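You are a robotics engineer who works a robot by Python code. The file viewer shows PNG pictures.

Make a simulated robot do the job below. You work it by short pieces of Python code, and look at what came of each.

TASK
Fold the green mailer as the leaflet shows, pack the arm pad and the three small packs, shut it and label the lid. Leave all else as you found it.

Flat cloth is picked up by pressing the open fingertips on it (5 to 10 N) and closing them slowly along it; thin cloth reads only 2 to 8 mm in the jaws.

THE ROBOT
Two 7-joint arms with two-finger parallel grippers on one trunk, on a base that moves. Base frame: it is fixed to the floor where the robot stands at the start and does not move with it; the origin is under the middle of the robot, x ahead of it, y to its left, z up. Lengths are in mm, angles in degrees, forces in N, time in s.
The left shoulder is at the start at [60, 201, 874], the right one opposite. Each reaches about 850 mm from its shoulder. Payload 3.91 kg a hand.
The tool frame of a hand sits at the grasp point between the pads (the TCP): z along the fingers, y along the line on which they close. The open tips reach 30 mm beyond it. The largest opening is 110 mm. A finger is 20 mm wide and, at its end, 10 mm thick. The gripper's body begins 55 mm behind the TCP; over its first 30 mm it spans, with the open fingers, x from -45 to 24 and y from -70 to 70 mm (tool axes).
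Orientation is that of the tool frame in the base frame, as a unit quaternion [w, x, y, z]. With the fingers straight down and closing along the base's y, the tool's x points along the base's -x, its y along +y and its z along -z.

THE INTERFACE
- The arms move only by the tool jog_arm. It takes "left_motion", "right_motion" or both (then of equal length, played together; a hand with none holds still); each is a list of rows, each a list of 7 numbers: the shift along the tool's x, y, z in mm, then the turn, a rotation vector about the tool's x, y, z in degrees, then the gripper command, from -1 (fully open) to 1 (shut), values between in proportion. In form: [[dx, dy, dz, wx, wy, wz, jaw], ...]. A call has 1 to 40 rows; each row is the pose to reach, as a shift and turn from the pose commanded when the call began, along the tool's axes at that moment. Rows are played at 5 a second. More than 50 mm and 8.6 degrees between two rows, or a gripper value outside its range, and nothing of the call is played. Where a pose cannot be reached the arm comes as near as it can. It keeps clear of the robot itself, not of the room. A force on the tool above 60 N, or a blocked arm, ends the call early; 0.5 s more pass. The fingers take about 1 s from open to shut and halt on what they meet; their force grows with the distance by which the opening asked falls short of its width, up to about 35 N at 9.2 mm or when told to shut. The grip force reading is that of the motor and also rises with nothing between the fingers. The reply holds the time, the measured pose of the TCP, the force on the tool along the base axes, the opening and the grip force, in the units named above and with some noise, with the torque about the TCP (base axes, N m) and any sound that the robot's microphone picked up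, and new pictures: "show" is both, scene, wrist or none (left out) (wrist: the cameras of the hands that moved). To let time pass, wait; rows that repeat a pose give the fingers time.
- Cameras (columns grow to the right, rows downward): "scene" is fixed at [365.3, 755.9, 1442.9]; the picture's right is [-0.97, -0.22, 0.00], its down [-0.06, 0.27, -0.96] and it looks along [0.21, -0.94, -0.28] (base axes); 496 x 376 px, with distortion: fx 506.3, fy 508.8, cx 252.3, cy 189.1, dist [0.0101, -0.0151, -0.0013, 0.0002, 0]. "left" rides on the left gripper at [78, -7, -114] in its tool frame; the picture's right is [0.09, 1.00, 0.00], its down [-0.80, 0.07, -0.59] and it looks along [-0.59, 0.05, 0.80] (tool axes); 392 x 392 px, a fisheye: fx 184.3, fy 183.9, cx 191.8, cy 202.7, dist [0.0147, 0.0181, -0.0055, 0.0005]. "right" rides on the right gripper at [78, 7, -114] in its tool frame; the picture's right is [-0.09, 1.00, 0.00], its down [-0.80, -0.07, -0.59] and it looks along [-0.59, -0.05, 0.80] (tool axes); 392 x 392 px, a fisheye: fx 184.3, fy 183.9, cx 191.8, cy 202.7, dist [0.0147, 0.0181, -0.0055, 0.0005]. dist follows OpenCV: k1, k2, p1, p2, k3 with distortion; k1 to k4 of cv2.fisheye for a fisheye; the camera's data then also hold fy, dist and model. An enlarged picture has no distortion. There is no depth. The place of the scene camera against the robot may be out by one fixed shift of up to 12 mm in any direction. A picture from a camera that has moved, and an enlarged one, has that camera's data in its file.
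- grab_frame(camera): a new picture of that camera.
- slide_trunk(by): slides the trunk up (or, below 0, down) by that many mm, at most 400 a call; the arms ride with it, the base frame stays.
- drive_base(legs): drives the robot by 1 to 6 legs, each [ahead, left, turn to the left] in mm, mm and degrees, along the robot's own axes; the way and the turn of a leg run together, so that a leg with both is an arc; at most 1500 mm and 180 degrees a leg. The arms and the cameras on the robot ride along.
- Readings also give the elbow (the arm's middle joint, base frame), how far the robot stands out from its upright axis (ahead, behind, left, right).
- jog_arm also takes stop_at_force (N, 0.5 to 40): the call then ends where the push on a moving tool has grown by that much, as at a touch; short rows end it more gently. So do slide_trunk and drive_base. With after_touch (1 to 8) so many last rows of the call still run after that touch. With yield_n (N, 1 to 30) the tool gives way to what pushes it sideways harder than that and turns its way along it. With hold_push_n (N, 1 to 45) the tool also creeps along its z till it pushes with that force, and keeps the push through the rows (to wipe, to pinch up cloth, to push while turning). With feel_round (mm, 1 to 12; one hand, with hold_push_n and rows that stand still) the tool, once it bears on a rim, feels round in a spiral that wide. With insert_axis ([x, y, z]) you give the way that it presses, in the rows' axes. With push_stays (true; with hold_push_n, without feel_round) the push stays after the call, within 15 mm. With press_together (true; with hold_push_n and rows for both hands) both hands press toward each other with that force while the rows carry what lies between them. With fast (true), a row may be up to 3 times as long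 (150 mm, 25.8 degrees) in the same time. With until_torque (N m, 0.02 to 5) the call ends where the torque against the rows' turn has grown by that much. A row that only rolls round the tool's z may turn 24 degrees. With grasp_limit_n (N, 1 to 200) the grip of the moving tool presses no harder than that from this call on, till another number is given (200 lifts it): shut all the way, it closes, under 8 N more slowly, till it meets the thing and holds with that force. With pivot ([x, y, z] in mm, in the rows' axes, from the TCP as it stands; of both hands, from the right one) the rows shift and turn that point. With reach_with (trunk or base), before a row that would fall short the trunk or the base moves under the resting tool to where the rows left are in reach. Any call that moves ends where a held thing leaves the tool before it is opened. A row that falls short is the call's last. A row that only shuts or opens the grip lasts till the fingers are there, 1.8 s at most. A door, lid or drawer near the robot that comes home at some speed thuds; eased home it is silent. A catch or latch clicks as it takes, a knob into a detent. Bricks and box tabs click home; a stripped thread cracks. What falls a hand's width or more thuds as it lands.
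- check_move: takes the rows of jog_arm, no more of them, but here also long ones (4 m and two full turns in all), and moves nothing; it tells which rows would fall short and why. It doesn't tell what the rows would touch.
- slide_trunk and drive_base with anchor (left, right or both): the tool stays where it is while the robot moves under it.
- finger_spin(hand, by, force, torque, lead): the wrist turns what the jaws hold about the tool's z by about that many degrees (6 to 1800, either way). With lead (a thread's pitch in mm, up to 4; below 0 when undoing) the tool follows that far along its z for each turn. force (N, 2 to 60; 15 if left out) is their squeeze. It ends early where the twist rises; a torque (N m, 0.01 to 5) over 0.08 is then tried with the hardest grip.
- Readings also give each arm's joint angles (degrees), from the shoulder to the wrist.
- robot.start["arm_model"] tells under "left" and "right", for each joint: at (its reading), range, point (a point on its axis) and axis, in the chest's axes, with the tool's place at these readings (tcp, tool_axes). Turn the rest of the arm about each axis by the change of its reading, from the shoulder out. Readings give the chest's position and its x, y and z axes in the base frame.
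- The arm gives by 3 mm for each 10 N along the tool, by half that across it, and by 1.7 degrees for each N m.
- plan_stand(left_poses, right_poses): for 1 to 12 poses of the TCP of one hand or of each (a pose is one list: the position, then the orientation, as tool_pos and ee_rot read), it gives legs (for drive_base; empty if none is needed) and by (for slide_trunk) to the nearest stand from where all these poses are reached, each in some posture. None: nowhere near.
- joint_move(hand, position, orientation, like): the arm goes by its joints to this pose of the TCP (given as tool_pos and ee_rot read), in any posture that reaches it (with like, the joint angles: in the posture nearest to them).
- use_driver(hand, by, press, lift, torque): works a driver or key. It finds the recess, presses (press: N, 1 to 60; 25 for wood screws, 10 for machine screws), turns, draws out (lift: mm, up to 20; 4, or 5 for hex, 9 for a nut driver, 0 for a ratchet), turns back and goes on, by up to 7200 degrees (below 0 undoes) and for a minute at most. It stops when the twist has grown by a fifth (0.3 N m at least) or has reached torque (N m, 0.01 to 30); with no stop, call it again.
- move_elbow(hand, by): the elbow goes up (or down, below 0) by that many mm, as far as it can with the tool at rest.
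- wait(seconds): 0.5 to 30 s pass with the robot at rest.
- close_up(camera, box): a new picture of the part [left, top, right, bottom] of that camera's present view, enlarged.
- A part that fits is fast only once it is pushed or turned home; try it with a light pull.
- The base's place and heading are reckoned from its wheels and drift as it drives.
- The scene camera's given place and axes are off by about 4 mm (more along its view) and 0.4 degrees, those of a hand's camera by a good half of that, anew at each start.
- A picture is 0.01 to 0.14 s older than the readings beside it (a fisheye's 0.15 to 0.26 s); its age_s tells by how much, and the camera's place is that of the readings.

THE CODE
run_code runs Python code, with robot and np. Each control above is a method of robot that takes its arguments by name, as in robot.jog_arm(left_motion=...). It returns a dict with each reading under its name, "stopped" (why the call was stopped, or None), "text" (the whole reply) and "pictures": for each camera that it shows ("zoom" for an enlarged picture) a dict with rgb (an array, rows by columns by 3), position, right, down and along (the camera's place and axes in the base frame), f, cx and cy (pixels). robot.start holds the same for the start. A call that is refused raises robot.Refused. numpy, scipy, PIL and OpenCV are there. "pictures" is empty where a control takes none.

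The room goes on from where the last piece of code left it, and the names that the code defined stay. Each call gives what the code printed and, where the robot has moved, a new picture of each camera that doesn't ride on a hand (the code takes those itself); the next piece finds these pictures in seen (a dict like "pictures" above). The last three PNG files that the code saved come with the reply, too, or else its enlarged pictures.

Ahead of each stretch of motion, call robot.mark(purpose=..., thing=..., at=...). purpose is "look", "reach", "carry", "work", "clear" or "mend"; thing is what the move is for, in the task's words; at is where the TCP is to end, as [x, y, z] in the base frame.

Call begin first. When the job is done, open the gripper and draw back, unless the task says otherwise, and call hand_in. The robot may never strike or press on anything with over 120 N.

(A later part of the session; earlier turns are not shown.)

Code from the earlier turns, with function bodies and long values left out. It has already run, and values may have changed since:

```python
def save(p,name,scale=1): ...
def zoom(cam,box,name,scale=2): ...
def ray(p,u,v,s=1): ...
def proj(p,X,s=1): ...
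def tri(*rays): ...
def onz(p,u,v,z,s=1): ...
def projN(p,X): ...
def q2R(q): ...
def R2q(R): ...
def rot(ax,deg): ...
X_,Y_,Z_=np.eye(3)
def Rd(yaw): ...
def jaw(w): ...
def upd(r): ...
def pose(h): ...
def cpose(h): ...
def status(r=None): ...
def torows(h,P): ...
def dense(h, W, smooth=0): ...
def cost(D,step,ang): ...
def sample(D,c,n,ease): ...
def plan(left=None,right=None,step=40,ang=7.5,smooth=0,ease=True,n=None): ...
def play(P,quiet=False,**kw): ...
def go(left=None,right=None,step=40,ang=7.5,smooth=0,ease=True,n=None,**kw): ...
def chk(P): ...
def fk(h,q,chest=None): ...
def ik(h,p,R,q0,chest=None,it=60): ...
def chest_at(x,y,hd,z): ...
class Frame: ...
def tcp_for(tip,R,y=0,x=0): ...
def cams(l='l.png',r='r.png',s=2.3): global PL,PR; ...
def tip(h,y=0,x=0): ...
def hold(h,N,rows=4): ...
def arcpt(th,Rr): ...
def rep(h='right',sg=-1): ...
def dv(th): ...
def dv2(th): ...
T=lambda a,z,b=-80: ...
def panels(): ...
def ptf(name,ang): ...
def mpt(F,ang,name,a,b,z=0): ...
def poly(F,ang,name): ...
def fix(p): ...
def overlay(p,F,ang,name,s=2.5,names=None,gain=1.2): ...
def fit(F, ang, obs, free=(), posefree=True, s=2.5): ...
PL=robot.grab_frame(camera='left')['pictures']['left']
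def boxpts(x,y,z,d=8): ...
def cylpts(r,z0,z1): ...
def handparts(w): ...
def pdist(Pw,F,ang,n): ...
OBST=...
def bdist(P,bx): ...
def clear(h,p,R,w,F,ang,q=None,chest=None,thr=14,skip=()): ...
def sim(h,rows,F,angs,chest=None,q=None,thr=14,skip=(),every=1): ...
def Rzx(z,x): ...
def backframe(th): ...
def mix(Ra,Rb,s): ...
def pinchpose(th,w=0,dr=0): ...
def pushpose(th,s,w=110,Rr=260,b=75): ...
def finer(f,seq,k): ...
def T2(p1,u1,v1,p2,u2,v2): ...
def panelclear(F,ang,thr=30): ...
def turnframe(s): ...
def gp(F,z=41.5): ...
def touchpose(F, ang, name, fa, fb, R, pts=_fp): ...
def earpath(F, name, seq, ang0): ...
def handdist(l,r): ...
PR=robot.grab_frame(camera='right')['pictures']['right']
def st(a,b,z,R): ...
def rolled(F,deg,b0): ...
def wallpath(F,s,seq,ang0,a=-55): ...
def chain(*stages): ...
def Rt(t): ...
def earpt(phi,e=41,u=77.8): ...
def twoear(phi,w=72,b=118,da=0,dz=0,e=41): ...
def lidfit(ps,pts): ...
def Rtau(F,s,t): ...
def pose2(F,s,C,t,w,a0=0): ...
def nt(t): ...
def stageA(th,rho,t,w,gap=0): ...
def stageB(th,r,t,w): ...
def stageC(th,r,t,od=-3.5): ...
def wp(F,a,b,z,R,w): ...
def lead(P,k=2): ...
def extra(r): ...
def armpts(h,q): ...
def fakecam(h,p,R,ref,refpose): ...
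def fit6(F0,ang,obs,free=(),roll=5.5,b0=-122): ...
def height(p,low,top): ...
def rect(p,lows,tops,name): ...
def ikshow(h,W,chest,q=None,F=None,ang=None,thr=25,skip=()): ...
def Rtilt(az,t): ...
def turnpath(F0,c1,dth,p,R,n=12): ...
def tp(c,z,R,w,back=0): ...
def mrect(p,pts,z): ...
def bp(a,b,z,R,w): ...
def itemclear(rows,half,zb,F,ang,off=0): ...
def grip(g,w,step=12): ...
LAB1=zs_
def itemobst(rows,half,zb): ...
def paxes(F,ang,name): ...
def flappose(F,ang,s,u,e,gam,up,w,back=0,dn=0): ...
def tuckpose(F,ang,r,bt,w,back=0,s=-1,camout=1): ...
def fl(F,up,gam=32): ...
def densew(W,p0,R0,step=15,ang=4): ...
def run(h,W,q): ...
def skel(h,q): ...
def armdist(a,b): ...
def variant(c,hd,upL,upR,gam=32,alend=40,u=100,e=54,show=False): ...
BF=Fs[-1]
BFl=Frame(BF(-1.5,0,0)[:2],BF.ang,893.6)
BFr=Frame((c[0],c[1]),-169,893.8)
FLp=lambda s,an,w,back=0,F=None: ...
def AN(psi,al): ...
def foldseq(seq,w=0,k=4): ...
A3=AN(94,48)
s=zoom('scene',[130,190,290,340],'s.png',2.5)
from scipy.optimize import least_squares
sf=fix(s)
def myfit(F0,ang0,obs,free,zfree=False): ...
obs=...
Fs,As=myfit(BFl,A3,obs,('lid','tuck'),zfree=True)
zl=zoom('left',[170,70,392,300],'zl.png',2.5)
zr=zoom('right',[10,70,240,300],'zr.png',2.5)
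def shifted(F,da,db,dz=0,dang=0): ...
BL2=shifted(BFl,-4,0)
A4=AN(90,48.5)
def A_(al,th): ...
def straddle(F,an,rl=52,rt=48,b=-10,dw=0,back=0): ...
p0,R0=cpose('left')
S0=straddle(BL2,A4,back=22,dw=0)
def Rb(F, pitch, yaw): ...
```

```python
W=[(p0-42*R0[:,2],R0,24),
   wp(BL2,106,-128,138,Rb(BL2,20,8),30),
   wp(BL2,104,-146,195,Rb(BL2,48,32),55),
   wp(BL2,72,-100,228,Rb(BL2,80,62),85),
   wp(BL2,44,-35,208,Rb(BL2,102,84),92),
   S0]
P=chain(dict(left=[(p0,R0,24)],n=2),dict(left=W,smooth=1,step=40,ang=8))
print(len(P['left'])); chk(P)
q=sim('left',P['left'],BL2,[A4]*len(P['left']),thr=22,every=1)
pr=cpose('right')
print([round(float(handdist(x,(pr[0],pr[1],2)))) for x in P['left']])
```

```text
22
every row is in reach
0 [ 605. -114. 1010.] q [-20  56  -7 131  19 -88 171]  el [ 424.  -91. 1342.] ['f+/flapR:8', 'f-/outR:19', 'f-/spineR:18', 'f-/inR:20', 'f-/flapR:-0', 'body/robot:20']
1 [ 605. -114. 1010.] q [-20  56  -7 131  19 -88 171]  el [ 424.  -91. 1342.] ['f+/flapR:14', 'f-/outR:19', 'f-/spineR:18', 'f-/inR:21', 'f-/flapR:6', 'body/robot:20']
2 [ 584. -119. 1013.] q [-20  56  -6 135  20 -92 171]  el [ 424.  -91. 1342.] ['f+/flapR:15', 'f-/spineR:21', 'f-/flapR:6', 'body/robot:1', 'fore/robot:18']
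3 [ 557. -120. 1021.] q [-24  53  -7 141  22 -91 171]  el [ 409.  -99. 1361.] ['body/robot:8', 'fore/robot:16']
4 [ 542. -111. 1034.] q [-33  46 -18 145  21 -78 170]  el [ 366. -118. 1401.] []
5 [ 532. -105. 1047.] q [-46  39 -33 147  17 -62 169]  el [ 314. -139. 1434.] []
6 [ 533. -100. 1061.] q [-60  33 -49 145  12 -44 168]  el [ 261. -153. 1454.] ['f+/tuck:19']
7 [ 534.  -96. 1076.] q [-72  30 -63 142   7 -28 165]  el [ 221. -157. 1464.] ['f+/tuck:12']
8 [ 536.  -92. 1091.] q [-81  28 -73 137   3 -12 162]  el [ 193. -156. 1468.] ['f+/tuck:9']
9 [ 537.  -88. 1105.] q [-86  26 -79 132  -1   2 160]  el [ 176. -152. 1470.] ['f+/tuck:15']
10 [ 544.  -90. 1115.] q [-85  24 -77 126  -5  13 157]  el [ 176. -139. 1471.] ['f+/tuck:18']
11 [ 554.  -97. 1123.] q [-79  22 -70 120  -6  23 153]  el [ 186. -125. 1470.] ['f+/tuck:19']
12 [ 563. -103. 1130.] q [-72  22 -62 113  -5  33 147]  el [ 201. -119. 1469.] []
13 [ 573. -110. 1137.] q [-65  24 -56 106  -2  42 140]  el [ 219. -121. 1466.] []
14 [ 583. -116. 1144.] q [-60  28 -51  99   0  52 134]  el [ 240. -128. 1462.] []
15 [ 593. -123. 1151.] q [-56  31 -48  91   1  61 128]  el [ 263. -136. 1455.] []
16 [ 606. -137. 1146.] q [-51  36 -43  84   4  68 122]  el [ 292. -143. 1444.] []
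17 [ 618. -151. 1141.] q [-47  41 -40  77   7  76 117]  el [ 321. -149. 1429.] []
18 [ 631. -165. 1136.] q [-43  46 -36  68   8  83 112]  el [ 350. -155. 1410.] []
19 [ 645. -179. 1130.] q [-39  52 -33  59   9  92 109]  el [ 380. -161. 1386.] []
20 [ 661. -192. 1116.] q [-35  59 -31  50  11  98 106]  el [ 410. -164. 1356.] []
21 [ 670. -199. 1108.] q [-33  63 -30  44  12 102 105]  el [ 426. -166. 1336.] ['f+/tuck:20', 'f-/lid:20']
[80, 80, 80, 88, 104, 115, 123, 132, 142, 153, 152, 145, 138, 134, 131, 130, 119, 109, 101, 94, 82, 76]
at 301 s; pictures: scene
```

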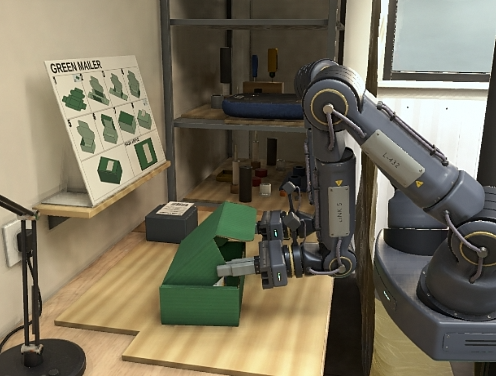

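```python
W=[wp(BL2,66,-110,126,Rb(BL2,17,0),26),
   wp(BL2,80,-146,146,Rb(BL2,33,10),26),
   wp(BL2,76,-156,198,Rb(BL2,58,34),45),
   wp(BL2,58,-104,226,Rb(BL2,84,62),85),
   wp(BL2,42,-38,204,Rb(BL2,102,84),92),
   S0]
P=chain(dict(left=[(p0,R0,26)],n=3),dict(left=W,smooth=1,step=40,ang=8))
print(len(P['left'])); chk(P)
q=sim('left',P['left'],BL2,[A4]*len(P['left']),thr=22,every=1)
print([round(float(handdist(x,(pr[0],pr[1],2)))) for x in P['left']])
print([round(float(x[2])) for x in P['left']])
```

```text
22
every row is in reach
0 [ 605. -114. 1010.] q [-20  56  -7 131  19 -88 171]  el [ 424.  -91. 1342.] ['f+/spineR:22', 'f+/flapR:6', 'f-/outR:19', 'f-/spineR:18', 'f-/inR:20', 'f-/flapR:-1', 'body/robot:20']
1 [ 605. -114. 1010.] q [-20  56  -7 131  19 -88 171]  el [ 424.  -91. 1342.] ['f+/flapR:11', 'f-/outR:19', 'f-/spineR:18', 'f-/inR:20', 'f-/flapR:2', 'body/robot:20']
2 [ 605. -114. 1010.] q [-20  56  -7 131  19 -88 171]  el [ 424.  -91. 1342.] ['f+/flapR:15', 'f-/outR:19', 'f-/spineR:18', 'f-/inR:21', 'f-/flapR:7', 'body/robot:20']
3 [ 591. -115. 1018.] q [-24  52 -10 135  20 -82 171]  el [ 403.  -96. 1366.] ['f+/flapR:14', 'f-/flapR:9', 'body/robot:18']
4 [ 571. -112. 1032.] q [-32  43 -18 140  20 -68 170]  el [ 358. -109. 1407.] ['f+/flapR:17', 'f-/flapR:21']
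5 [ 564.  -98. 1043.] q [-43  36 -32 140  16 -52 169]  el [ 311. -122. 1435.] ['f+/tuck:16']
6 [ 557.  -84. 1055.] q [-54  32 -46 139  12 -35 168]  el [ 270. -133. 1453.] ['f+/tuck:17']
7 [ 559.  -80. 1068.] q [-63  29 -57 135   6 -21 167]  el [ 240. -138. 1461.] ['f+/tuck:13']
8 [ 561.  -77. 1082.] q [-68  27 -64 131   0  -7 166]  el [ 221. -136. 1466.] ['f+/tuck:14']
9 [ 564.  -75. 1096.] q [-70  24 -66 126  -6   6 165]  el [ 209. -127. 1468.] ['f+/tuck:14']
10 [ 566.  -72. 1110.] q [-69  22 -63 120 -10  18 163]  el [ 204. -113. 1469.] ['f+/tuck:18']
11 [ 572.  -75. 1120.] q [-63  20 -56 114 -12  28 159]  el [ 210.  -99. 1467.] ['f+/tuck:19']
12 [ 580.  -84. 1127.] q [-57  21 -48 108 -10  37 152]  el [ 223.  -94. 1464.] ['f+/tuck:19']
13 [ 588.  -94. 1134.] q [-52  24 -43 101  -7  46 144]  el [ 241.  -98. 1461.] []
14 [ 596. -103. 1140.] q [-49  27 -40  95  -5  55 138]  el [ 260. -104. 1456.] []
15 [ 605. -112. 1147.] q [-46  31 -37  87  -3  64 132]  el [ 281. -112. 1449.] []
16 [ 614. -126. 1145.] q [-43  35 -34  81  -1  71 127]  el [ 305. -119. 1439.] []
17 [ 625. -143. 1139.] q [-40  40 -31  75   1  77 121]  el [ 331. -126. 1425.] []
18 [ 635. -159. 1133.] q [-37  45 -28  67   2  84 116]  el [ 357. -133. 1408.] []
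19 [ 646. -176. 1126.] q [-35  51 -25  59   3  91 112]  el [ 383. -141. 1386.] []
20 [ 661. -191. 1114.] q [-32  57 -23  50   5  98 109]  el [ 412. -148. 1356.] []
21 [ 670. -199. 1108.] q [-31  62 -22  44   6 102 108]  el [ 427. -151. 1337.] ['f+/tuck:20', 'f-/lid:20']
[80, 80, 80, 87, 98, 116, 132, 141, 150, 160, 170, 169, 158, 149, 142, 137, 127, 115, 104, 94, 82, 76]
[9, 17, 26, 26, 26, 26, 26, 30, 34, 38, 43, 49, 57, 66, 74, 82, 86, 88, 90, 92, 92, 92]
at 301 s; pictures: scene
```

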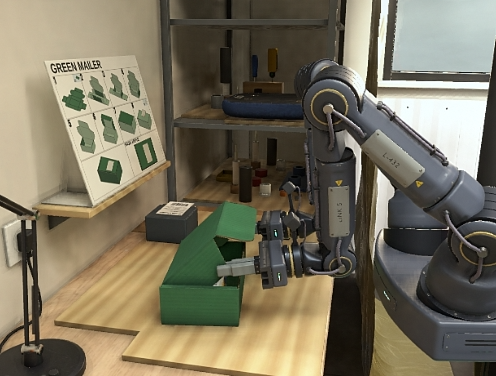

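```python
P['left']=[(x[0],x[1],max(26,x[2])) for x in P['left']]
robot.mark(purpose='reach',thing='mailer lid and its tuck flap',at=[float(v) for v in S0[0]])
r=play(P); extra(r)
cams(None,None); overlay(PL,BL2,A4,'ol.png'); overlay(PR,shifted(BFr,-2,-2),A4,'or.png')
s=zoom('scene',[130,180,290,330],'s.png',2.5)
```

```text
t 306.9 stopped: None ['stops so far: 1']
l [ 668.3 -198.2 1107.2] z [-0.323, -0.063, -0.944] F [0.0, 0.1, -0.1] T [0.0, -0.02, -0.03] w 91.6 0.0 q [-14.0, 61.0, 24.0, 45.0, 152.0, -104.0, -57.0] el [440.0, -70.0, 1313.0]
r [ 643.3 -317.4 1011.7] z [0.98, 0.149, -0.133] F [-0.7, -0.8, 2.9] T [-0.03, -0.21, -0.06] w 2.1 35.0 q [-28.0, 59.0, -8.0, 130.0, 28.0, -88.0, 173.0] el [480.0, -396.0, 1347.0]
EXTRA []
at 307 s; pictures: scene, ol.png, or.png, s.png
```

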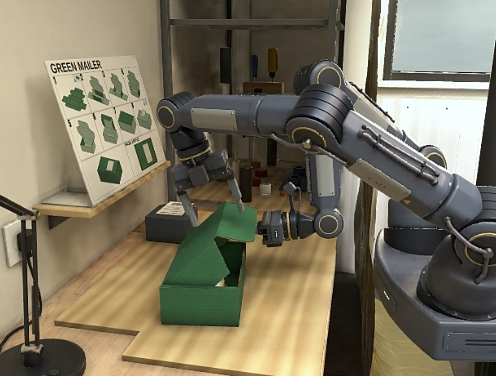

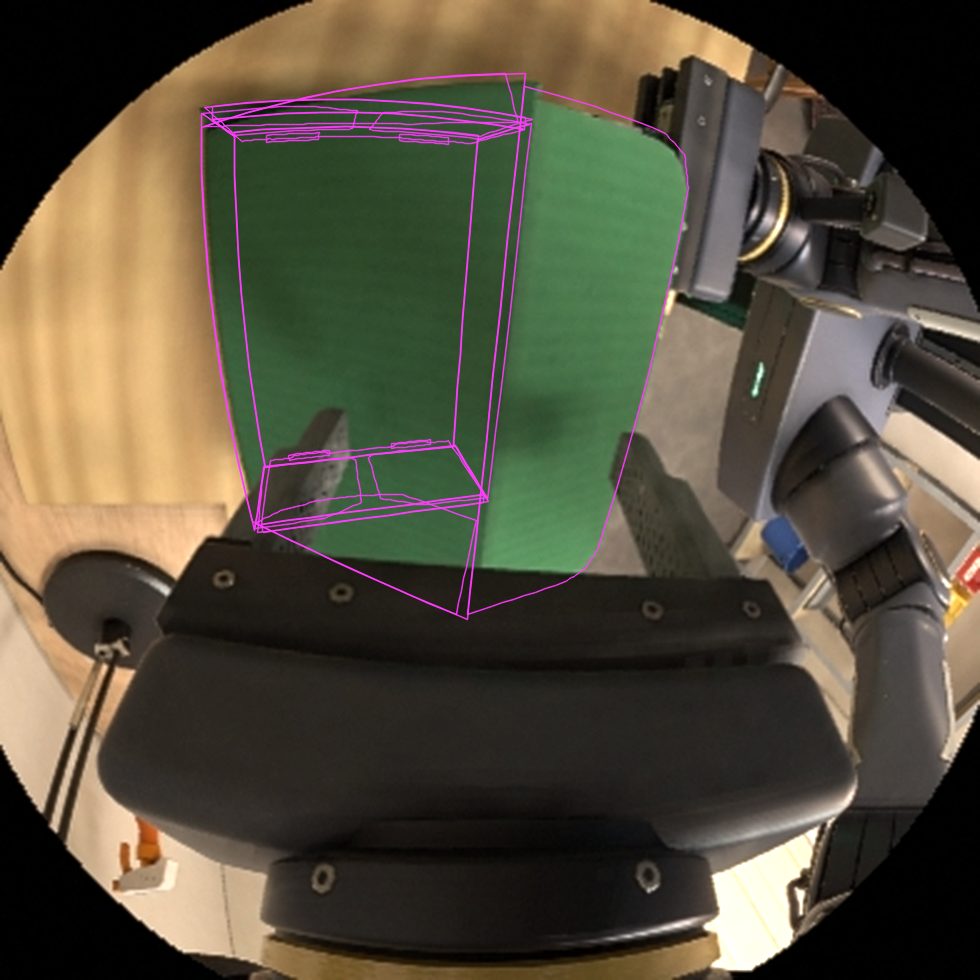

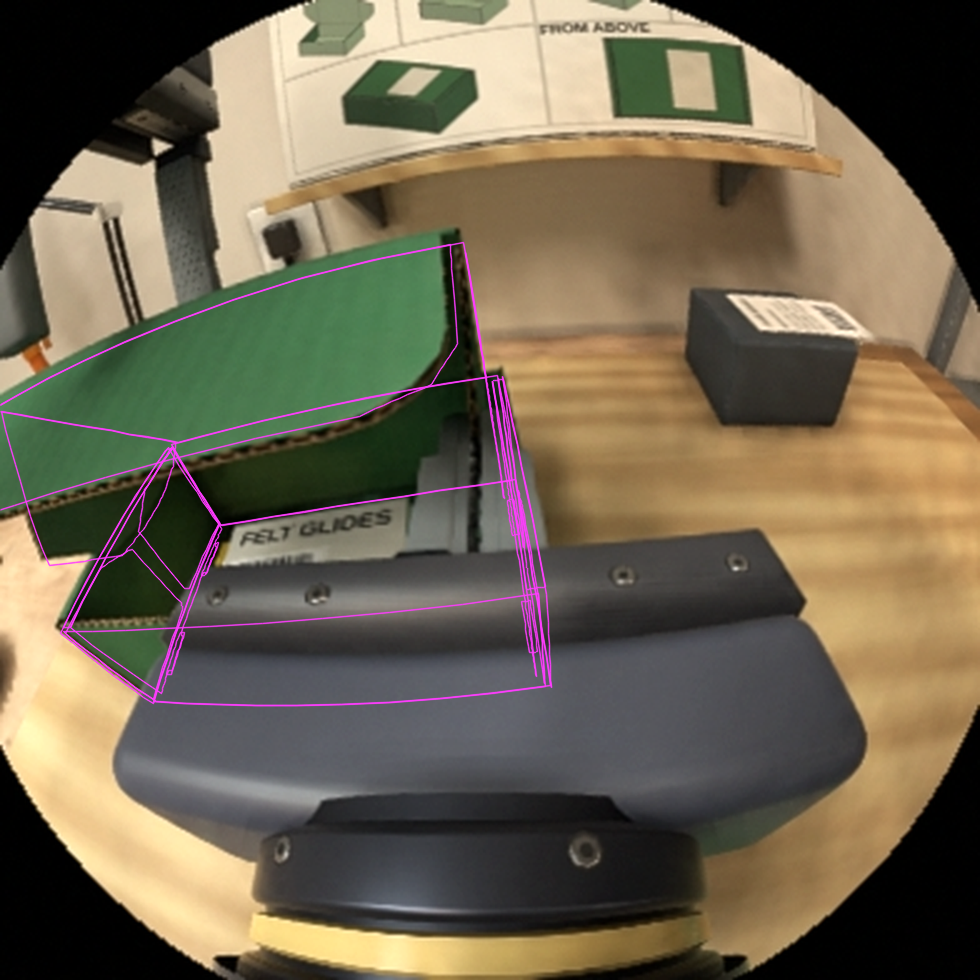

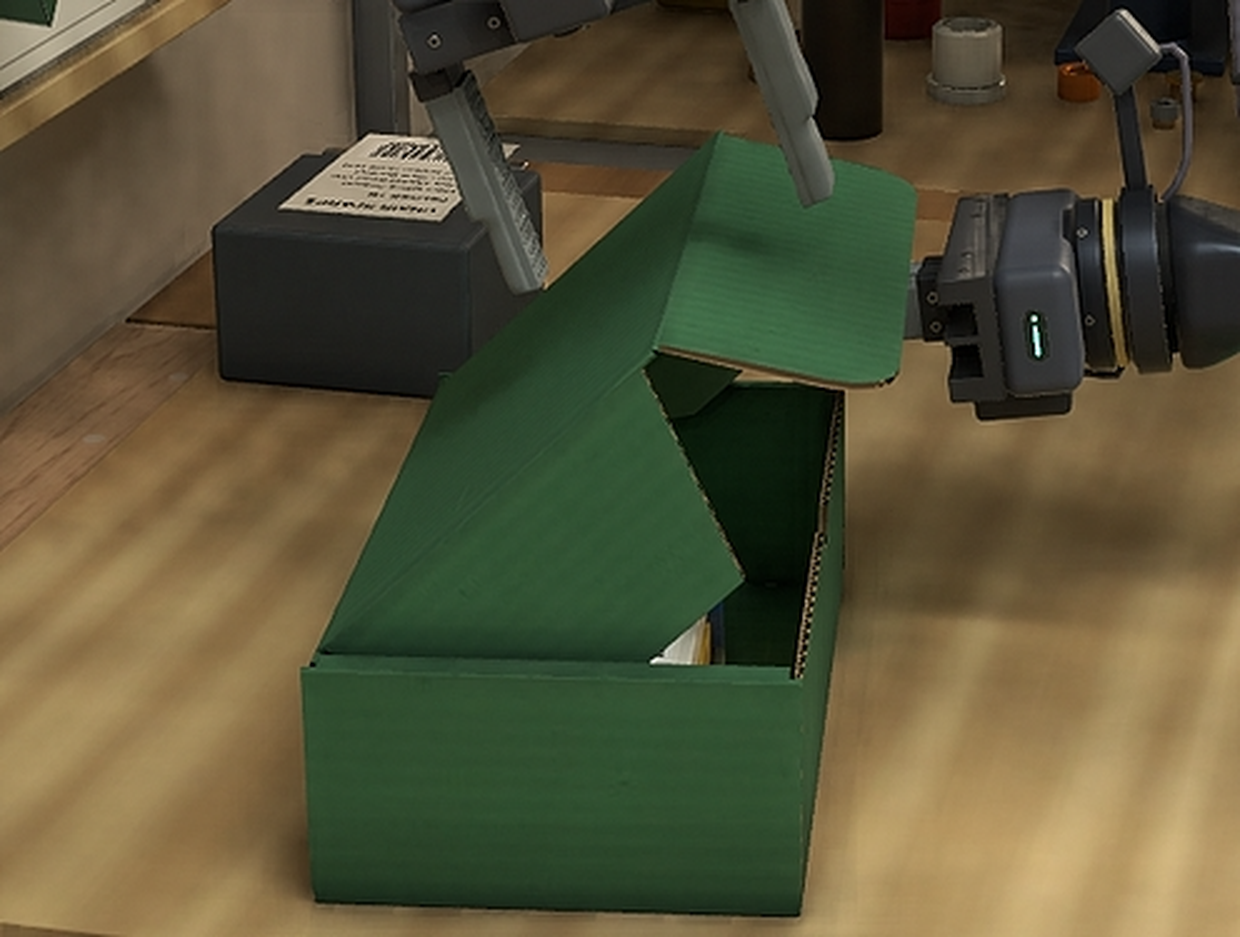

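```python
sf=fix(s)
zl=zoom('left',[70,20,290,240],'zl.png',2.5)
overlay(zl,BL2,A4,'zlo.png')
for y in (-45.8,45.8):
    for x in (-10,10):
        q=tip('left',y=y,x=x); print(y,x,BL2.inv(q),np.array(proj(sf,q)).ravel()*2.5,np.array(proj(zl,q)).ravel()*2.5)
s2=zoom('scene',[175,185,255,245],'s2.png',2.5)
```

```text
-45.8 -10 [-16.1 -21.1 170.2] [546.3 291.2] [599.7 652.1]
-45.8 10 [-16.1  -1.1 170.2] [554.5 270.3] [596.6 615.7]
45.8 -10 [ 70.4 -21.4 200.3] [805.6 208.4] [774.6 665.8]
45.8 10 [ 70.4  -1.4 200.4] [809.2 188.8] [784.6 631.5]
at 307 s; pictures: zl.png, zlo.png, s2.png
```

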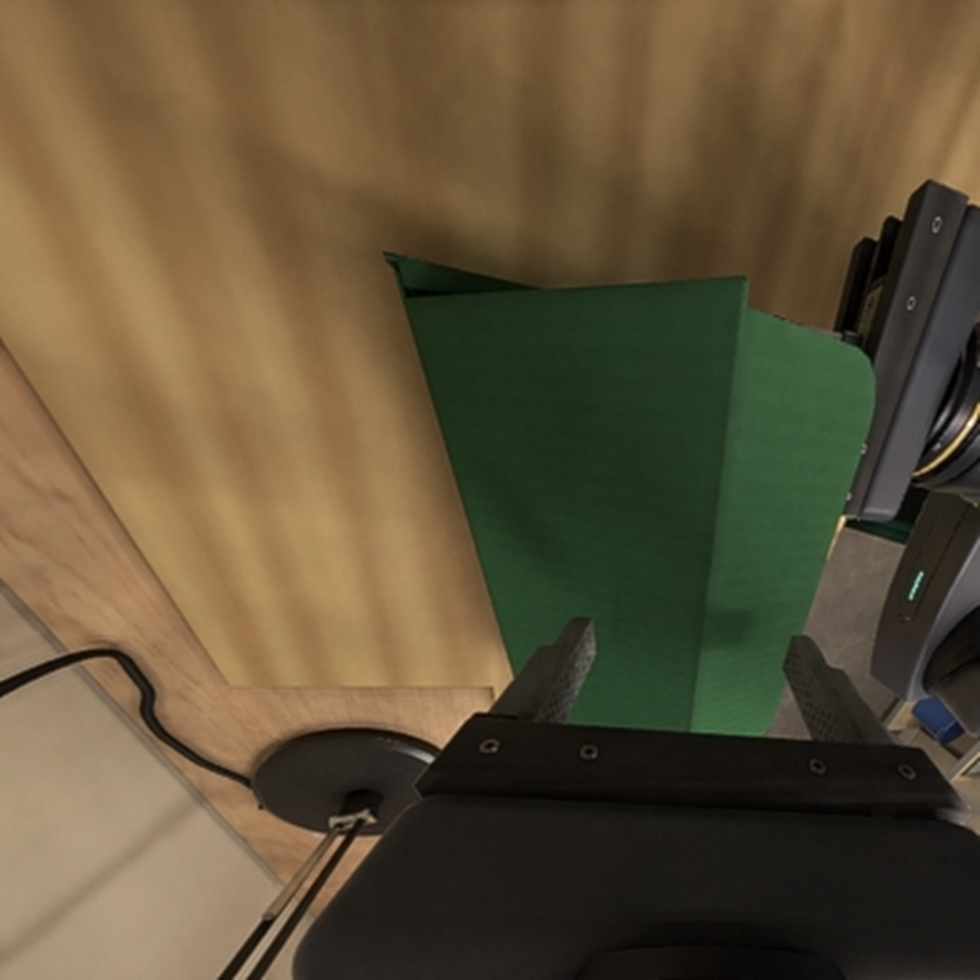

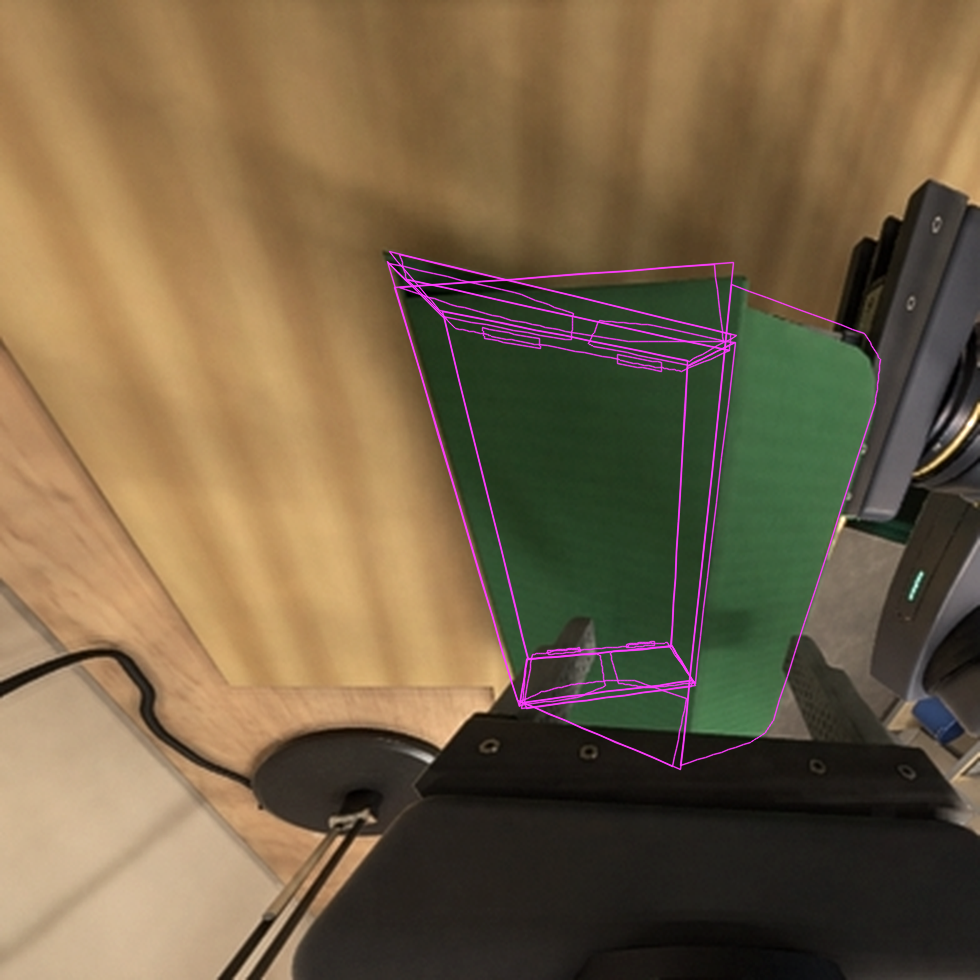

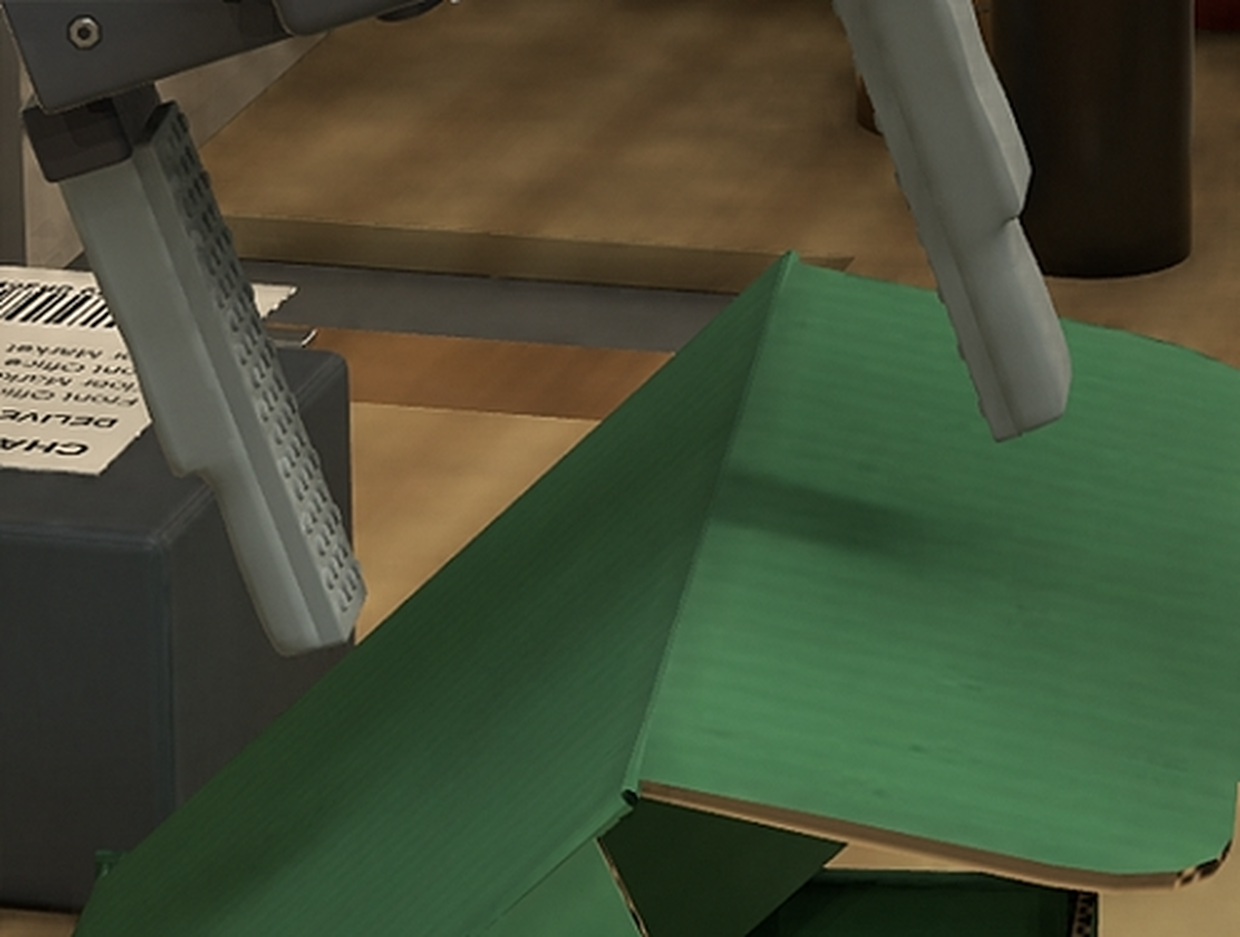

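```python
for nm,(pa,ua),(pb,ub) in [('crease R',(sf,(720,131)),(zl,(745,277))),('back top R',(sf,(441,374)),(zl,(385,252)))]:
    t=tri(ray(pa,*ua,2.5),ray(pb,*ub,2.5)); print(nm,t, BL2.inv(np.array(t[0] if isinstance(t,tuple) else t)))
print('model',BL2.inv(mpt(BL2,A4,'lid',-307.5,110,-2.3)),BL2.inv(mpt(BL2,A4,'outL',-78,201.5,-2.3)))
def onb(p,u,v,F,b):
    o,d=ray(p,u,v,2.5); t=(b-(o-F.c)@F.R[:,1])/(d@F.R[:,1]); return F.inv(o+t*d)
for nm,uv,b in [('crease L',(656,348),-110),('crease R',(720,131),110),('tuck tip L',(897,366),-92),('tuck tip R',(914,190),92),('top back L',(303,667),-122),('top front L',(803,682),-122),('front wall in L',(795,678),-114),('bot front L',(802,915),-122),('bot back L',(316,900),-122),('top front R',(843,386),122),('finger lid',(541,288),-21),('finger tuck',(805,207),-21)]:
    print(nm,onb(sf,*uv,BL2,b))
```

```text
crease R (array([ 677. , -317.1, 1079.9]), array([0.6, 0.6])) [ 31.4 107.2 186.3]
back top R (array([ 787.3, -307.5,  977.1]), array([0.1, 0.1])) [-78.6 118.7  83.5]
model [ 27.3 110.  185.8] [-78.  122.1  81.7]
crease L [  29.7 -110.   186. ]
crease R [ 30.7 110.  185. ]
tuck tip L [102.4 -92.  173.9]
tuck tip R [102.9  92.  168.9]
top back L [ -80.9 -122.    83.3]
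top front L [  74.3 -122.    80.9]
front wall in L [  71.4 -114.    78.1]
bot front L [  73.4 -122.    -0.5]
bot back L [ -81.  -122.     1.7]
top front R [ 75.2 122.   79.4]
finger lid [-18.1 -21.  171.6]
finger tuck [ 69.9 -21.  201. ]
at 307 s; pictures: none, as the robot has not moved
```

```python
BL3=shifted(BL2,-1.3,-1,0.5); A4['back']=90; A4['lid']=47.2; A4['tuck']=53
print(BL3.inv(BL2(31.4,0,185.5)),BL3.inv(mpt(BL3,A4,'lid',-307.5,0,-2.3)),BL3.inv(mpt(BL3,A4,'tuck',-382.5,0,-2.3)))
def lidtip(F,al,rl,b,tilt,w,dz=0):
    # lid-side finger's inner tip edge on the lid, hand tilted by 'tilt' (+: fingers toward the front)
    cl=mpt(F,A_(al,90),'lid',-(307.5-rl),b,-2.3)+dz*Z_; t=np.radians(tilt)
    z=np.sin(t)*F.R[:,0]-np.cos(t)*Z_; d=np.cos(t)*F.R[:,0]+np.sin(t)*Z_
    R=Rzx(z,F.R[:,1]); return (tcp_for(cl+d*w/2,R),R,w)
WL=[straddle(BL3,A_(al,th)) for al,th in[(47.2,53),(48,70),(49,90),(50,110),(60,110),(68,104)]]+[lidtip(BL3,78,52,-10,-12,85),lidtip(BL3,91,52,-10,0,85)]
P=plan(left=WL); print(len(P['left'])); chk(P)
q=sim('left',P['left'],BL3,[A4]*len(P['left']),thr=-99,every=2)
from scipy.spatial.transform import Rotation as Ro
def Rh(az,pitch,roll=0):
    # fingers along azimuth az, pitched down; roll 0: camera on top, -90: camera on the left
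    z=np.array([np.cos(np.radians(az))*np.cos(np.radians(pitch)),np.sin(np.radians(az))*np.cos(np.radians(pitch)),-np.sin(np.radians(pitch))])
    x=Z_-z*z[2]; x/=np.linalg.norm(x)
    return Rzx(z,x)@Ro.from_rotvec([0,0,np.radians(roll)]).as_matrix()
pr,Rr=cpose('right')
def T(c,R,w,back=0): return (tcp_for(np.array(c,float),R)-back*R[:,2],R,w)
RL=Rh(48,4,-90); print(RL)
WR=[wp(BL3,66,112,126,Rb(BL3,17,0),26),wp(BL3,80,160,132,Rh(16,20,-10),26),T((760,-560,1015),Rh(36,14,-60),30),T((893,-589,971),RL,30,back=50),T((893,-589,971),RL,30)]
P=plan(right=WR,smooth=1,ang=8); print(len(P['right'])); chk(P)
q=sim('right',P['right'],BL3,[A4]*len(P['right']),thr=30,every=1)
```

```text
[ 32.7   1.  185. ] [ 31.4   0.  184.6] [107.2   0.  171.9]
12
every row is in reach
0 [ 661. -200. 1089.] q [-13  60  24  51 152 -99 -55]  el [ 438.  -64. 1317.] []
2 [ 655. -201. 1074.] q [-13  51  23  69 146 -79 -50]  el [ 406.  -47. 1354.] []
4 [ 654. -201. 1064.] q [-14  45  20  83 138 -61 -41]  el [ 378.  -45. 1380.] []
6 [ 636. -205. 1033.] q [-21  40  11 101 120 -41 -20]  el [ 356.  -63. 1403.] []
8 [ 624. -207. 1020.] q [-17  43  15  97 130 -48 -30]  el [ 370.  -52. 1389.] []
10 [ 624. -207. 1009.] q [-13  49  19  87 140 -60 -40]  el [ 396.  -43. 1363.] []
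11 [ 624. -207. 1006.] q [-12  50  20  85 142 -62 -42]  el [ 402.  -42. 1355.] []
[[-0.7  0.   0.7]
 [ 0.7  0.1  0.7]
 [ 0.   1.  -0.1]]
18
every row is in reach
0 [ 634. -325. 1018.] q [-28  54  -9 133  27 -83 171]  el [ 468. -411. 1366.] ['f+/earfL:28', 'f+/outL:26', 'f+/spineL:25', 'f+/inL:26', 'f+/flapL:1', 'f-/tuck:28', 'f-/spineL:27', 'f-/inL:28', 'f-/flapL:7', 'body/tuck:19']
1 [ 616. -341. 1030.] q [-34  46 -16 139  25 -72 171]  el [ 431. -421. 1401.] ['f+/flapL:23', 'f-/tuck:20', 'f-/flapL:12']
2 [ 614. -371. 1034.] q [-35  43 -26 143  13 -69 170]  el [ 419. -435. 1413.] ['f-/flapL:26']
3 [ 622. -399. 1035.] q [-34  42 -36 144  -1 -69 170]  el [ 422. -442. 1414.] []
4 [ 638. -424. 1034.] q [-30  44 -44 142 -14 -73 170]  el [ 437. -442. 1403.] []
5 [ 654. -448. 1032.] q [-27  47 -51 138 -25 -77 169]  el [ 454. -439. 1389.] []
6 [ 670. -473. 1030.] q [-24  51 -58 134 -33 -82 169]  el [ 473. -436. 1371.] []
7 [ 686. -498. 1028.] q [-21  55 -64 129 -39 -88 169]  el [ 493. -432. 1348.] []
8 [ 702. -523. 1026.] q [-17  60 -69 123 -42 -94 168]  el [ 513. -430. 1321.] []
9 [ 718. -548. 1024.] q [-13  65 -74 117 -44 -99 167]  el [ 532. -433. 1292.] []
10 [ 733. -572. 1023.] q [  -9   70  -78  109  -44 -104  166]  el [ 549. -441. 1262.] []
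11 [ 754. -589. 1014.] q [  -4   74  -79  102  -39 -108  164]  el [ 563. -453. 1228.] []
12 [ 777. -605. 1004.] q [   1   78  -79   93  -36 -109  161]  el [ 573. -472. 1200.] []
13 [ 799. -620.  995.] q [   6   80  -79   83  -33 -110  157]  el [ 579. -496. 1175.] ['f-/stand:28', 'body/rack:10', 'fore/rack:29']
14 [ 821. -635.  985.] q [  12   83  -79   72  -30 -109  153]  el [ 582. -523. 1150.] ['f+/label:26', 'f-/stand:29', 'f-/label:12', 'body/rack:-13', 'fore/rack:6']
15 [ 844. -644.  976.] q [  17   85  -80   61  -27 -107  151]  el [ 580. -545. 1126.] ['f+/label:17', 'f-/label:6', 'body/table:30', 'body/rack:-27', 'fore/rack:-9']
16 [ 863. -623.  974.] q [  15   87  -80   59  -25 -104  153]  el [ 581. -533. 1123.] ['f+/stand:26', 'f+/label:15', 'f-/stand:16', 'f-/label:5', 'body/table:28', 'body/rack:-6', 'fore/rack:13']
17 [ 873. -611.  973.] q [  14   87  -80   57  -25 -101  153]  el [ 581. -527. 1122.] ['f+/stand:20', 'f+/label:14', 'f-/stand:5', 'f-/label:5', 'body/table:27', 'body/rack:5', 'fore/rack:24']
at 307 s; pictures: scene
```

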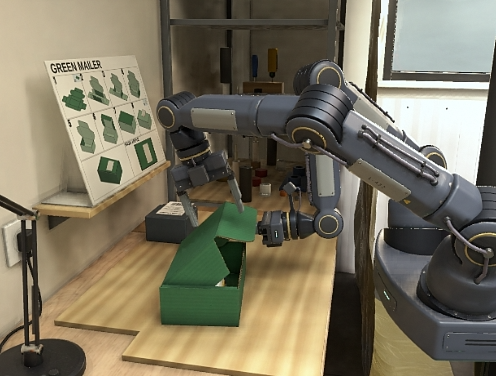

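```python
print(OBST)
s3=zoom('scene',[150,90,350,250],'s3.png',2.5)
zr=zoom('right',[260,70,392,200],'zr.png',2.5)
save(LAB1,'lab1.png',2.5)
```

```text
{'table': ((403, 1050), (-840, 36), (840, 892.4)), 'ledge': ((912, 1050), (-575, -120), (1085, 1450)), 'stand': ((835, 956), (-578, -465), (890, 966)), 'rack': ((435, 1000), (-1500, -835), (0, 2000)), 'sheet': ((325, 365), (-1700, -675), (0, 2000)), 'robot': ((-100, 335), (-560, -100), (700, 1000)), 'bowl': ((440, 572), (108, 250), (880, 925)), 'table2': ((400, 1050), (36, 700), (840, 884)), 'label': ((855, 943), (-612, -490), (964, 972)), 'lamp': ((870, 930), (55, 330), (883, 1300)), 'shade': ((770, 950), (230, 380), (1140, 1310))}
at 307 s; pictures: s3.png, zr.png, lab1.png
```

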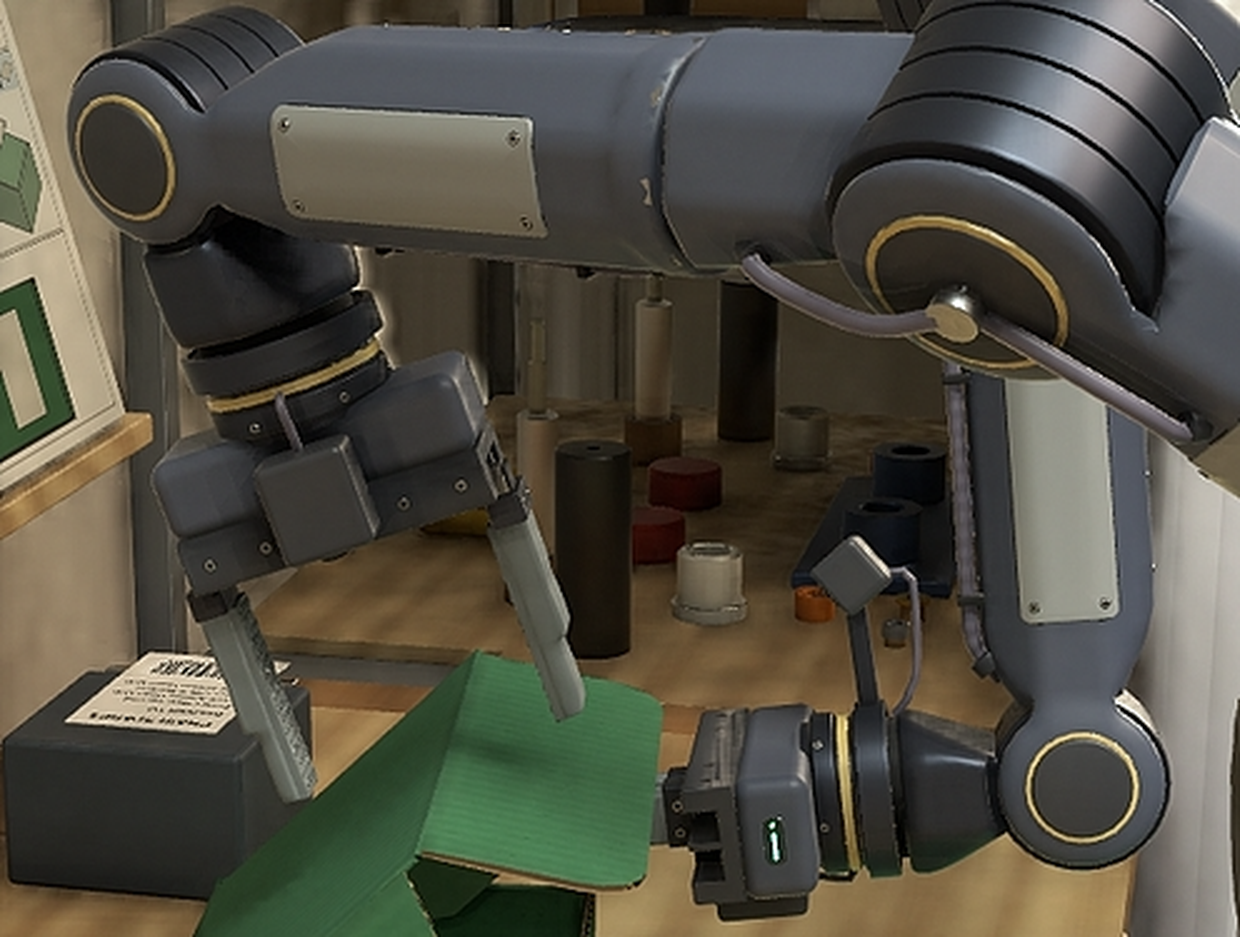

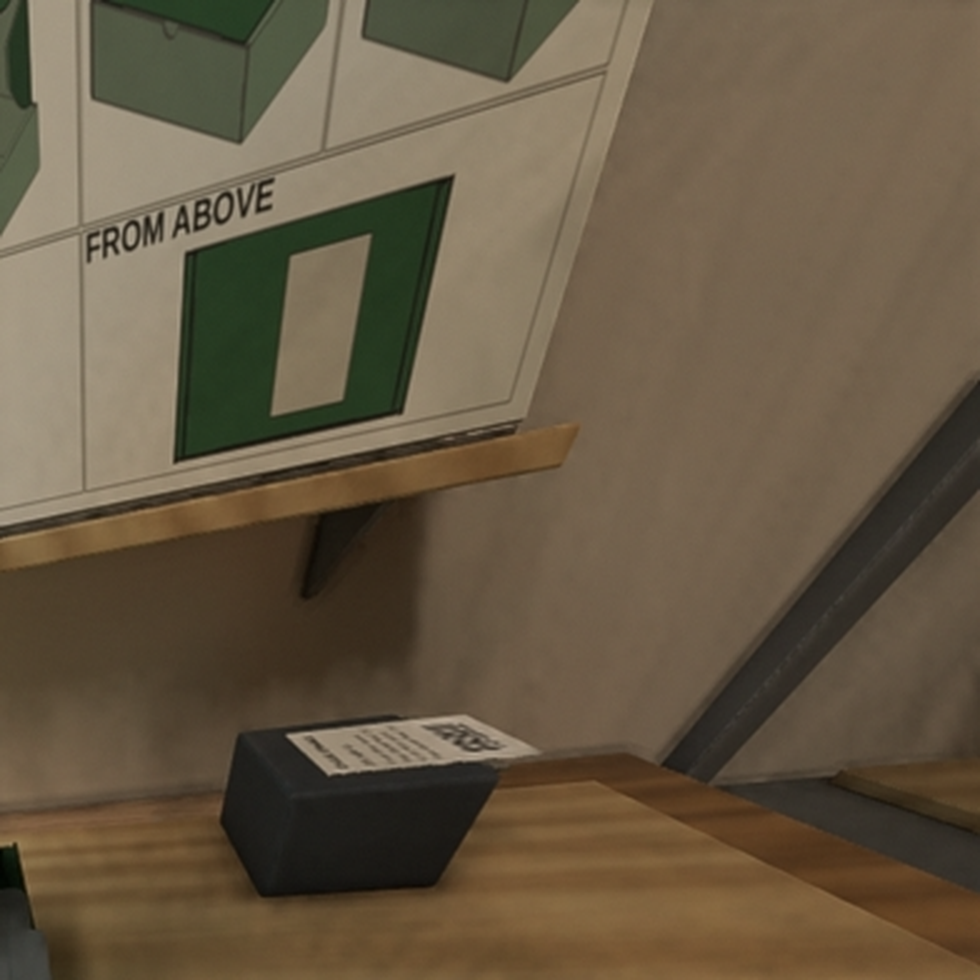

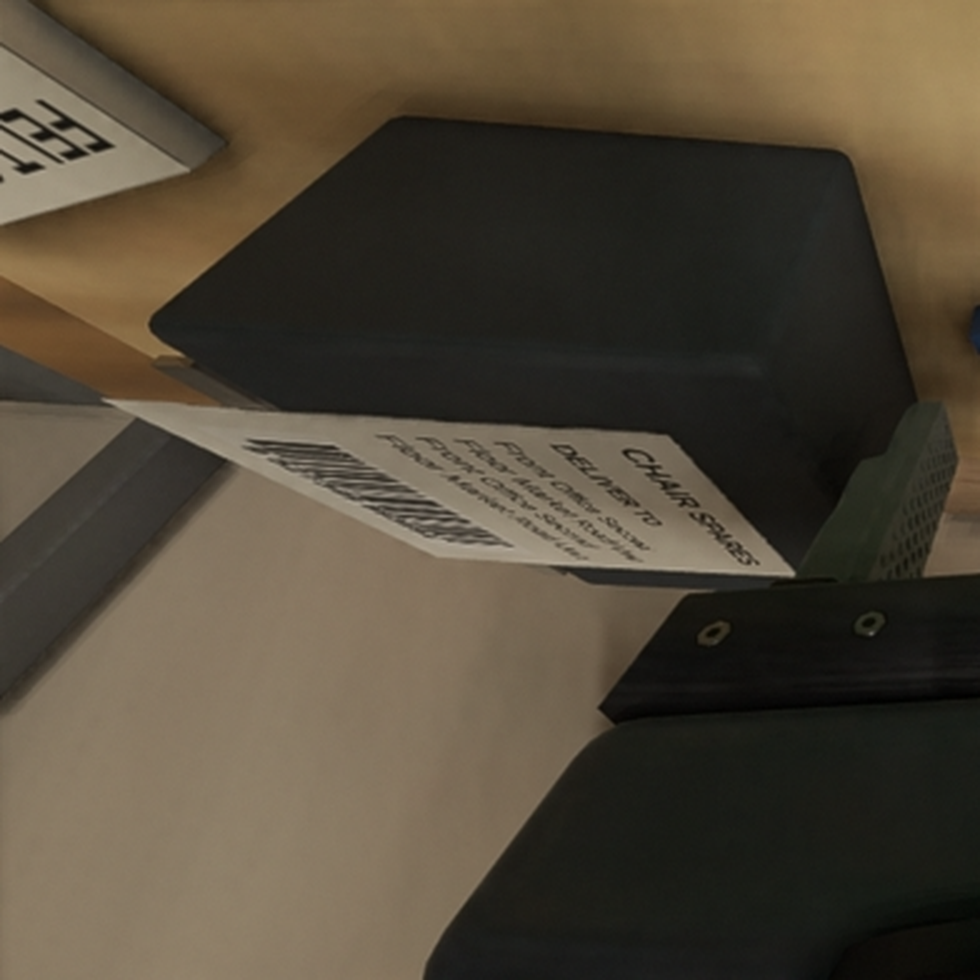

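```python
s3f=fix(s3)
for nm,uv in [('cyl',(593,655)),('shelf edge',(400,652)),('white',(710,622)),('orange',(813,620)),('grey',(897,645))]:
    print(nm,[onz(s3f,*uv,z,2.5) for z in(860,884)])
OBST['rack']=((435,1000),(-1500,-860),(0,2000))
RL=Rh(45,4,-90)
H0=T((838,-597,971),RL,30); G0=T((893,-590,971),RL,30)
WR=[wp(BL3,66,112,126,Rb(BL3,17,0),26),wp(BL3,80,160,132,Rh(16,20,-10),26),T((745,-520,1005),Rh(33,12,-60),30),H0,G0]
def labrot(yaw,pitch):
    # the label turned by yaw about z, then its far end pitched down
    Rz=Ro.from_rotvec([0,0,np.radians(yaw)]).as_matrix(); l=Rz@Y_; ax=np.cross(Z_,l)
    return Ro.from_rotvec(ax*np.radians(pitch)).as_matrix()@Rz
WR2=[T((880,-590,1030),RL,0),T((740,-420,1050),labrot(-35,5)@RL,0),wp(BL3,43,15,125,labrot(-79,9)@RL,0),wp(BL3,43,15,102,labrot(-79,9)@RL,0)]
P=plan(right=WR+WR2,smooth=0,ang=8); print(len(P['right'])); chk({'right':P['right'][:40]})
Acl=A_(90,90)
q=sim('right',P['right'],BL3,[A4]*18+[Acl]*40,thr=30,every=1)
```

```text
cyl [array([ 794.9, -986. ,  860. ]), array([ 777.1, -913.3,  884. ])]
shelf edge [array([ 915.7, -964.6,  860. ]), array([ 892.8, -892.8,  884. ])]
white [array([  736.9, -1071.9,   860. ]), array([ 721.5, -995.6,  884. ])]
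orange [array([  671.9, -1091.4,   860. ]), array([  659.2, -1014.3,   884. ])]
grey [array([  610.5, -1049.8,   860. ]), array([ 600.4, -974.5,  884. ])]
31
every row is in reach
0 [ 633. -325. 1018.] q [-28  54  -9 134  27 -82 171]  el [ 467. -411. 1367.] ['f+/earfL:28', 'f+/outL:26', 'f+/spineL:25', 'f+/inL:26', 'f+/flapL:1', 'f-/tuck:27', 'f-/spineL:27', 'f-/inL:28', 'f-/flapL:7', 'body/tuck:19']
1 [ 616. -343. 1030.] q [-34  46 -17 139  25 -72 171]  el [ 430. -422. 1402.] ['f+/flapL:26', 'f-/tuck:21', 'f-/flapL:12']
2 [ 614. -375. 1035.] q [-35  42 -28 143  11 -68 170]  el [ 418. -437. 1415.] ['f-/flapL:29']
3 [ 624. -400. 1034.] q [-34  43 -37 143  -2 -70 170]  el [ 424. -436. 1411.] []
4 [ 639. -421. 1030.] q [-32  47 -45 141 -12 -75 170]  el [ 440. -427. 1396.] []
5 [ 654. -442. 1027.] q [-29  51 -52 138 -21 -80 169]  el [ 459. -416. 1377.] []
6 [ 668. -463. 1023.] q [-27  57 -59 135 -27 -86 169]  el [ 478. -405. 1353.] []
7 [ 683. -484. 1020.] q [-24  62 -65 130 -31 -92 169]  el [ 499. -395. 1323.] []
8 [ 698. -505. 1016.] q [-21  68 -71 125 -33 -99 168]  el [ 518. -390. 1290.] []
9 [ 713. -526. 1013.] q [ -17   74  -76  119  -33 -104  167]  el [ 535. -390. 1255.] []
10 [ 732. -545. 1007.] q [ -13   79  -79  112  -30 -109  165]  el [ 551. -399. 1218.] []
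11 [ 754. -564.  998.] q [  -7   84  -81  104  -26 -111  163]  el [ 564. -416. 1184.] []
12 [ 776. -583.  989.] q [  -2   86  -82   95  -24 -112  159]  el [ 573. -441. 1161.] []
13 [ 798. -602.  981.] q [   4   88  -83   84  -22 -113  154]  el [ 579. -469. 1138.] ['f+/stand:29', 'f-/stand:15']
14 [ 823. -617.  973.] q [  10   91  -87   73  -17 -111  153]  el [ 580. -492. 1109.] ['f+/stand:23', 'f+/label:14', 'f-/stand:12', 'f-/label:9', 'body/table:27']
15 [ 862. -612.  973.] q [  11   94  -93   64  -10 -105  159]  el [ 578. -496. 1088.] ['f+/stand:21', 'f+/label:14', 'f-/stand:7', 'f-/label:6', 'body/table:27']
16 [ 865. -611. 1003.] q [  10   92  -94   65  -11 -105  162]  el [ 580. -492. 1106.] ['f-/stand:18', 'f-/label:8']
17 [ 853. -603. 1033.] q [   5   89  -95   73  -13 -107  163]  el [ 579. -470. 1128.] []
18 [ 828. -572. 1037.] q [  -5   91  -95   88  -11 -106  162]  el [ 567. -413. 1137.] []
19 [ 803. -541. 1040.] q [ -14   93  -94  101   -9 -103  161]  el [ 545. -360. 1145.] []
20 [ 779. -510. 1044.] q [-24  95 -92 111  -6 -98 161]  el [ 514. -311. 1154.] []
21 [ 754. -479. 1048.] q [-35  97 -89 120  -3 -90 160]  el [ 471. -265. 1164.] []
22 [ 729. -448. 1051.] q [-47  98 -86 126   1 -79 160]  el [ 415. -225. 1174.] []
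23 [ 707. -416. 1053.] q [-60  99 -82 130   6 -64 159]  el [ 346. -195. 1182.] []
24 [ 692. -379. 1048.] q [-73 102 -78 128  14 -43 157]  el [ 272. -179. 1179.] ['body/outL:29']
25 [ 677. -342. 1043.] q [-83 106 -76 123  22 -20 155]  el [ 209. -178. 1158.] ['body/front:20', 'body/lid:23', 'body/tuck:23', 'body/earfL:27', 'body/outL:27', 'body/spineL:26', 'body/inL:27']
26 [ 663. -305. 1037.] q [-91 113 -79 115  29   3 154]  el [ 166. -185. 1117.] ['body/front:18', 'body/lid:22', 'body/tuck:22']
27 [ 648. -269. 1032.] q [-94 117 -82 105  22  23 164]  el [ 151. -191. 1093.] ['body/front:17', 'body/lid:22', 'body/tuck:21', 'fore/robot:30']
28 [ 633. -232. 1027.] q [-94 117 -83  93  17  42 171]  el [ 155. -190. 1094.] ['body/front:17', 'body/lid:22', 'body/tuck:21', 'fore/robot:28']
29 [ 625. -211. 1017.] q [-92 117 -84  86  17  52 171] ERR 8 el [ 163. -188. 1094.] ['f-/front:28', 'f-/lid:23', 'f-/tuck:27', 'body/front:15', 'body/lid:20', 'body/tuck:20', 'fore/robot:28']
30 [ 625. -211. 1001.] q [-92 117 -84  85  18  52 171] ERR 16 el [ 163. -188. 1094.] ['f+/front:27', 'f+/lid:17', 'f+/tuck:26', 'f-/front:12', 'f-/lid:7', 'f-/tuck:11', 'body/front:12', 'body/lid:17', 'body/tuck:16', 'cam/front:22', 'cam/lid:29', 'cam/earfR:23', 'cam/outR:21', 'cam/spineR:22', 'cam/inR:28', 'fore/robot:25']
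at 307 s; pictures: scene
```

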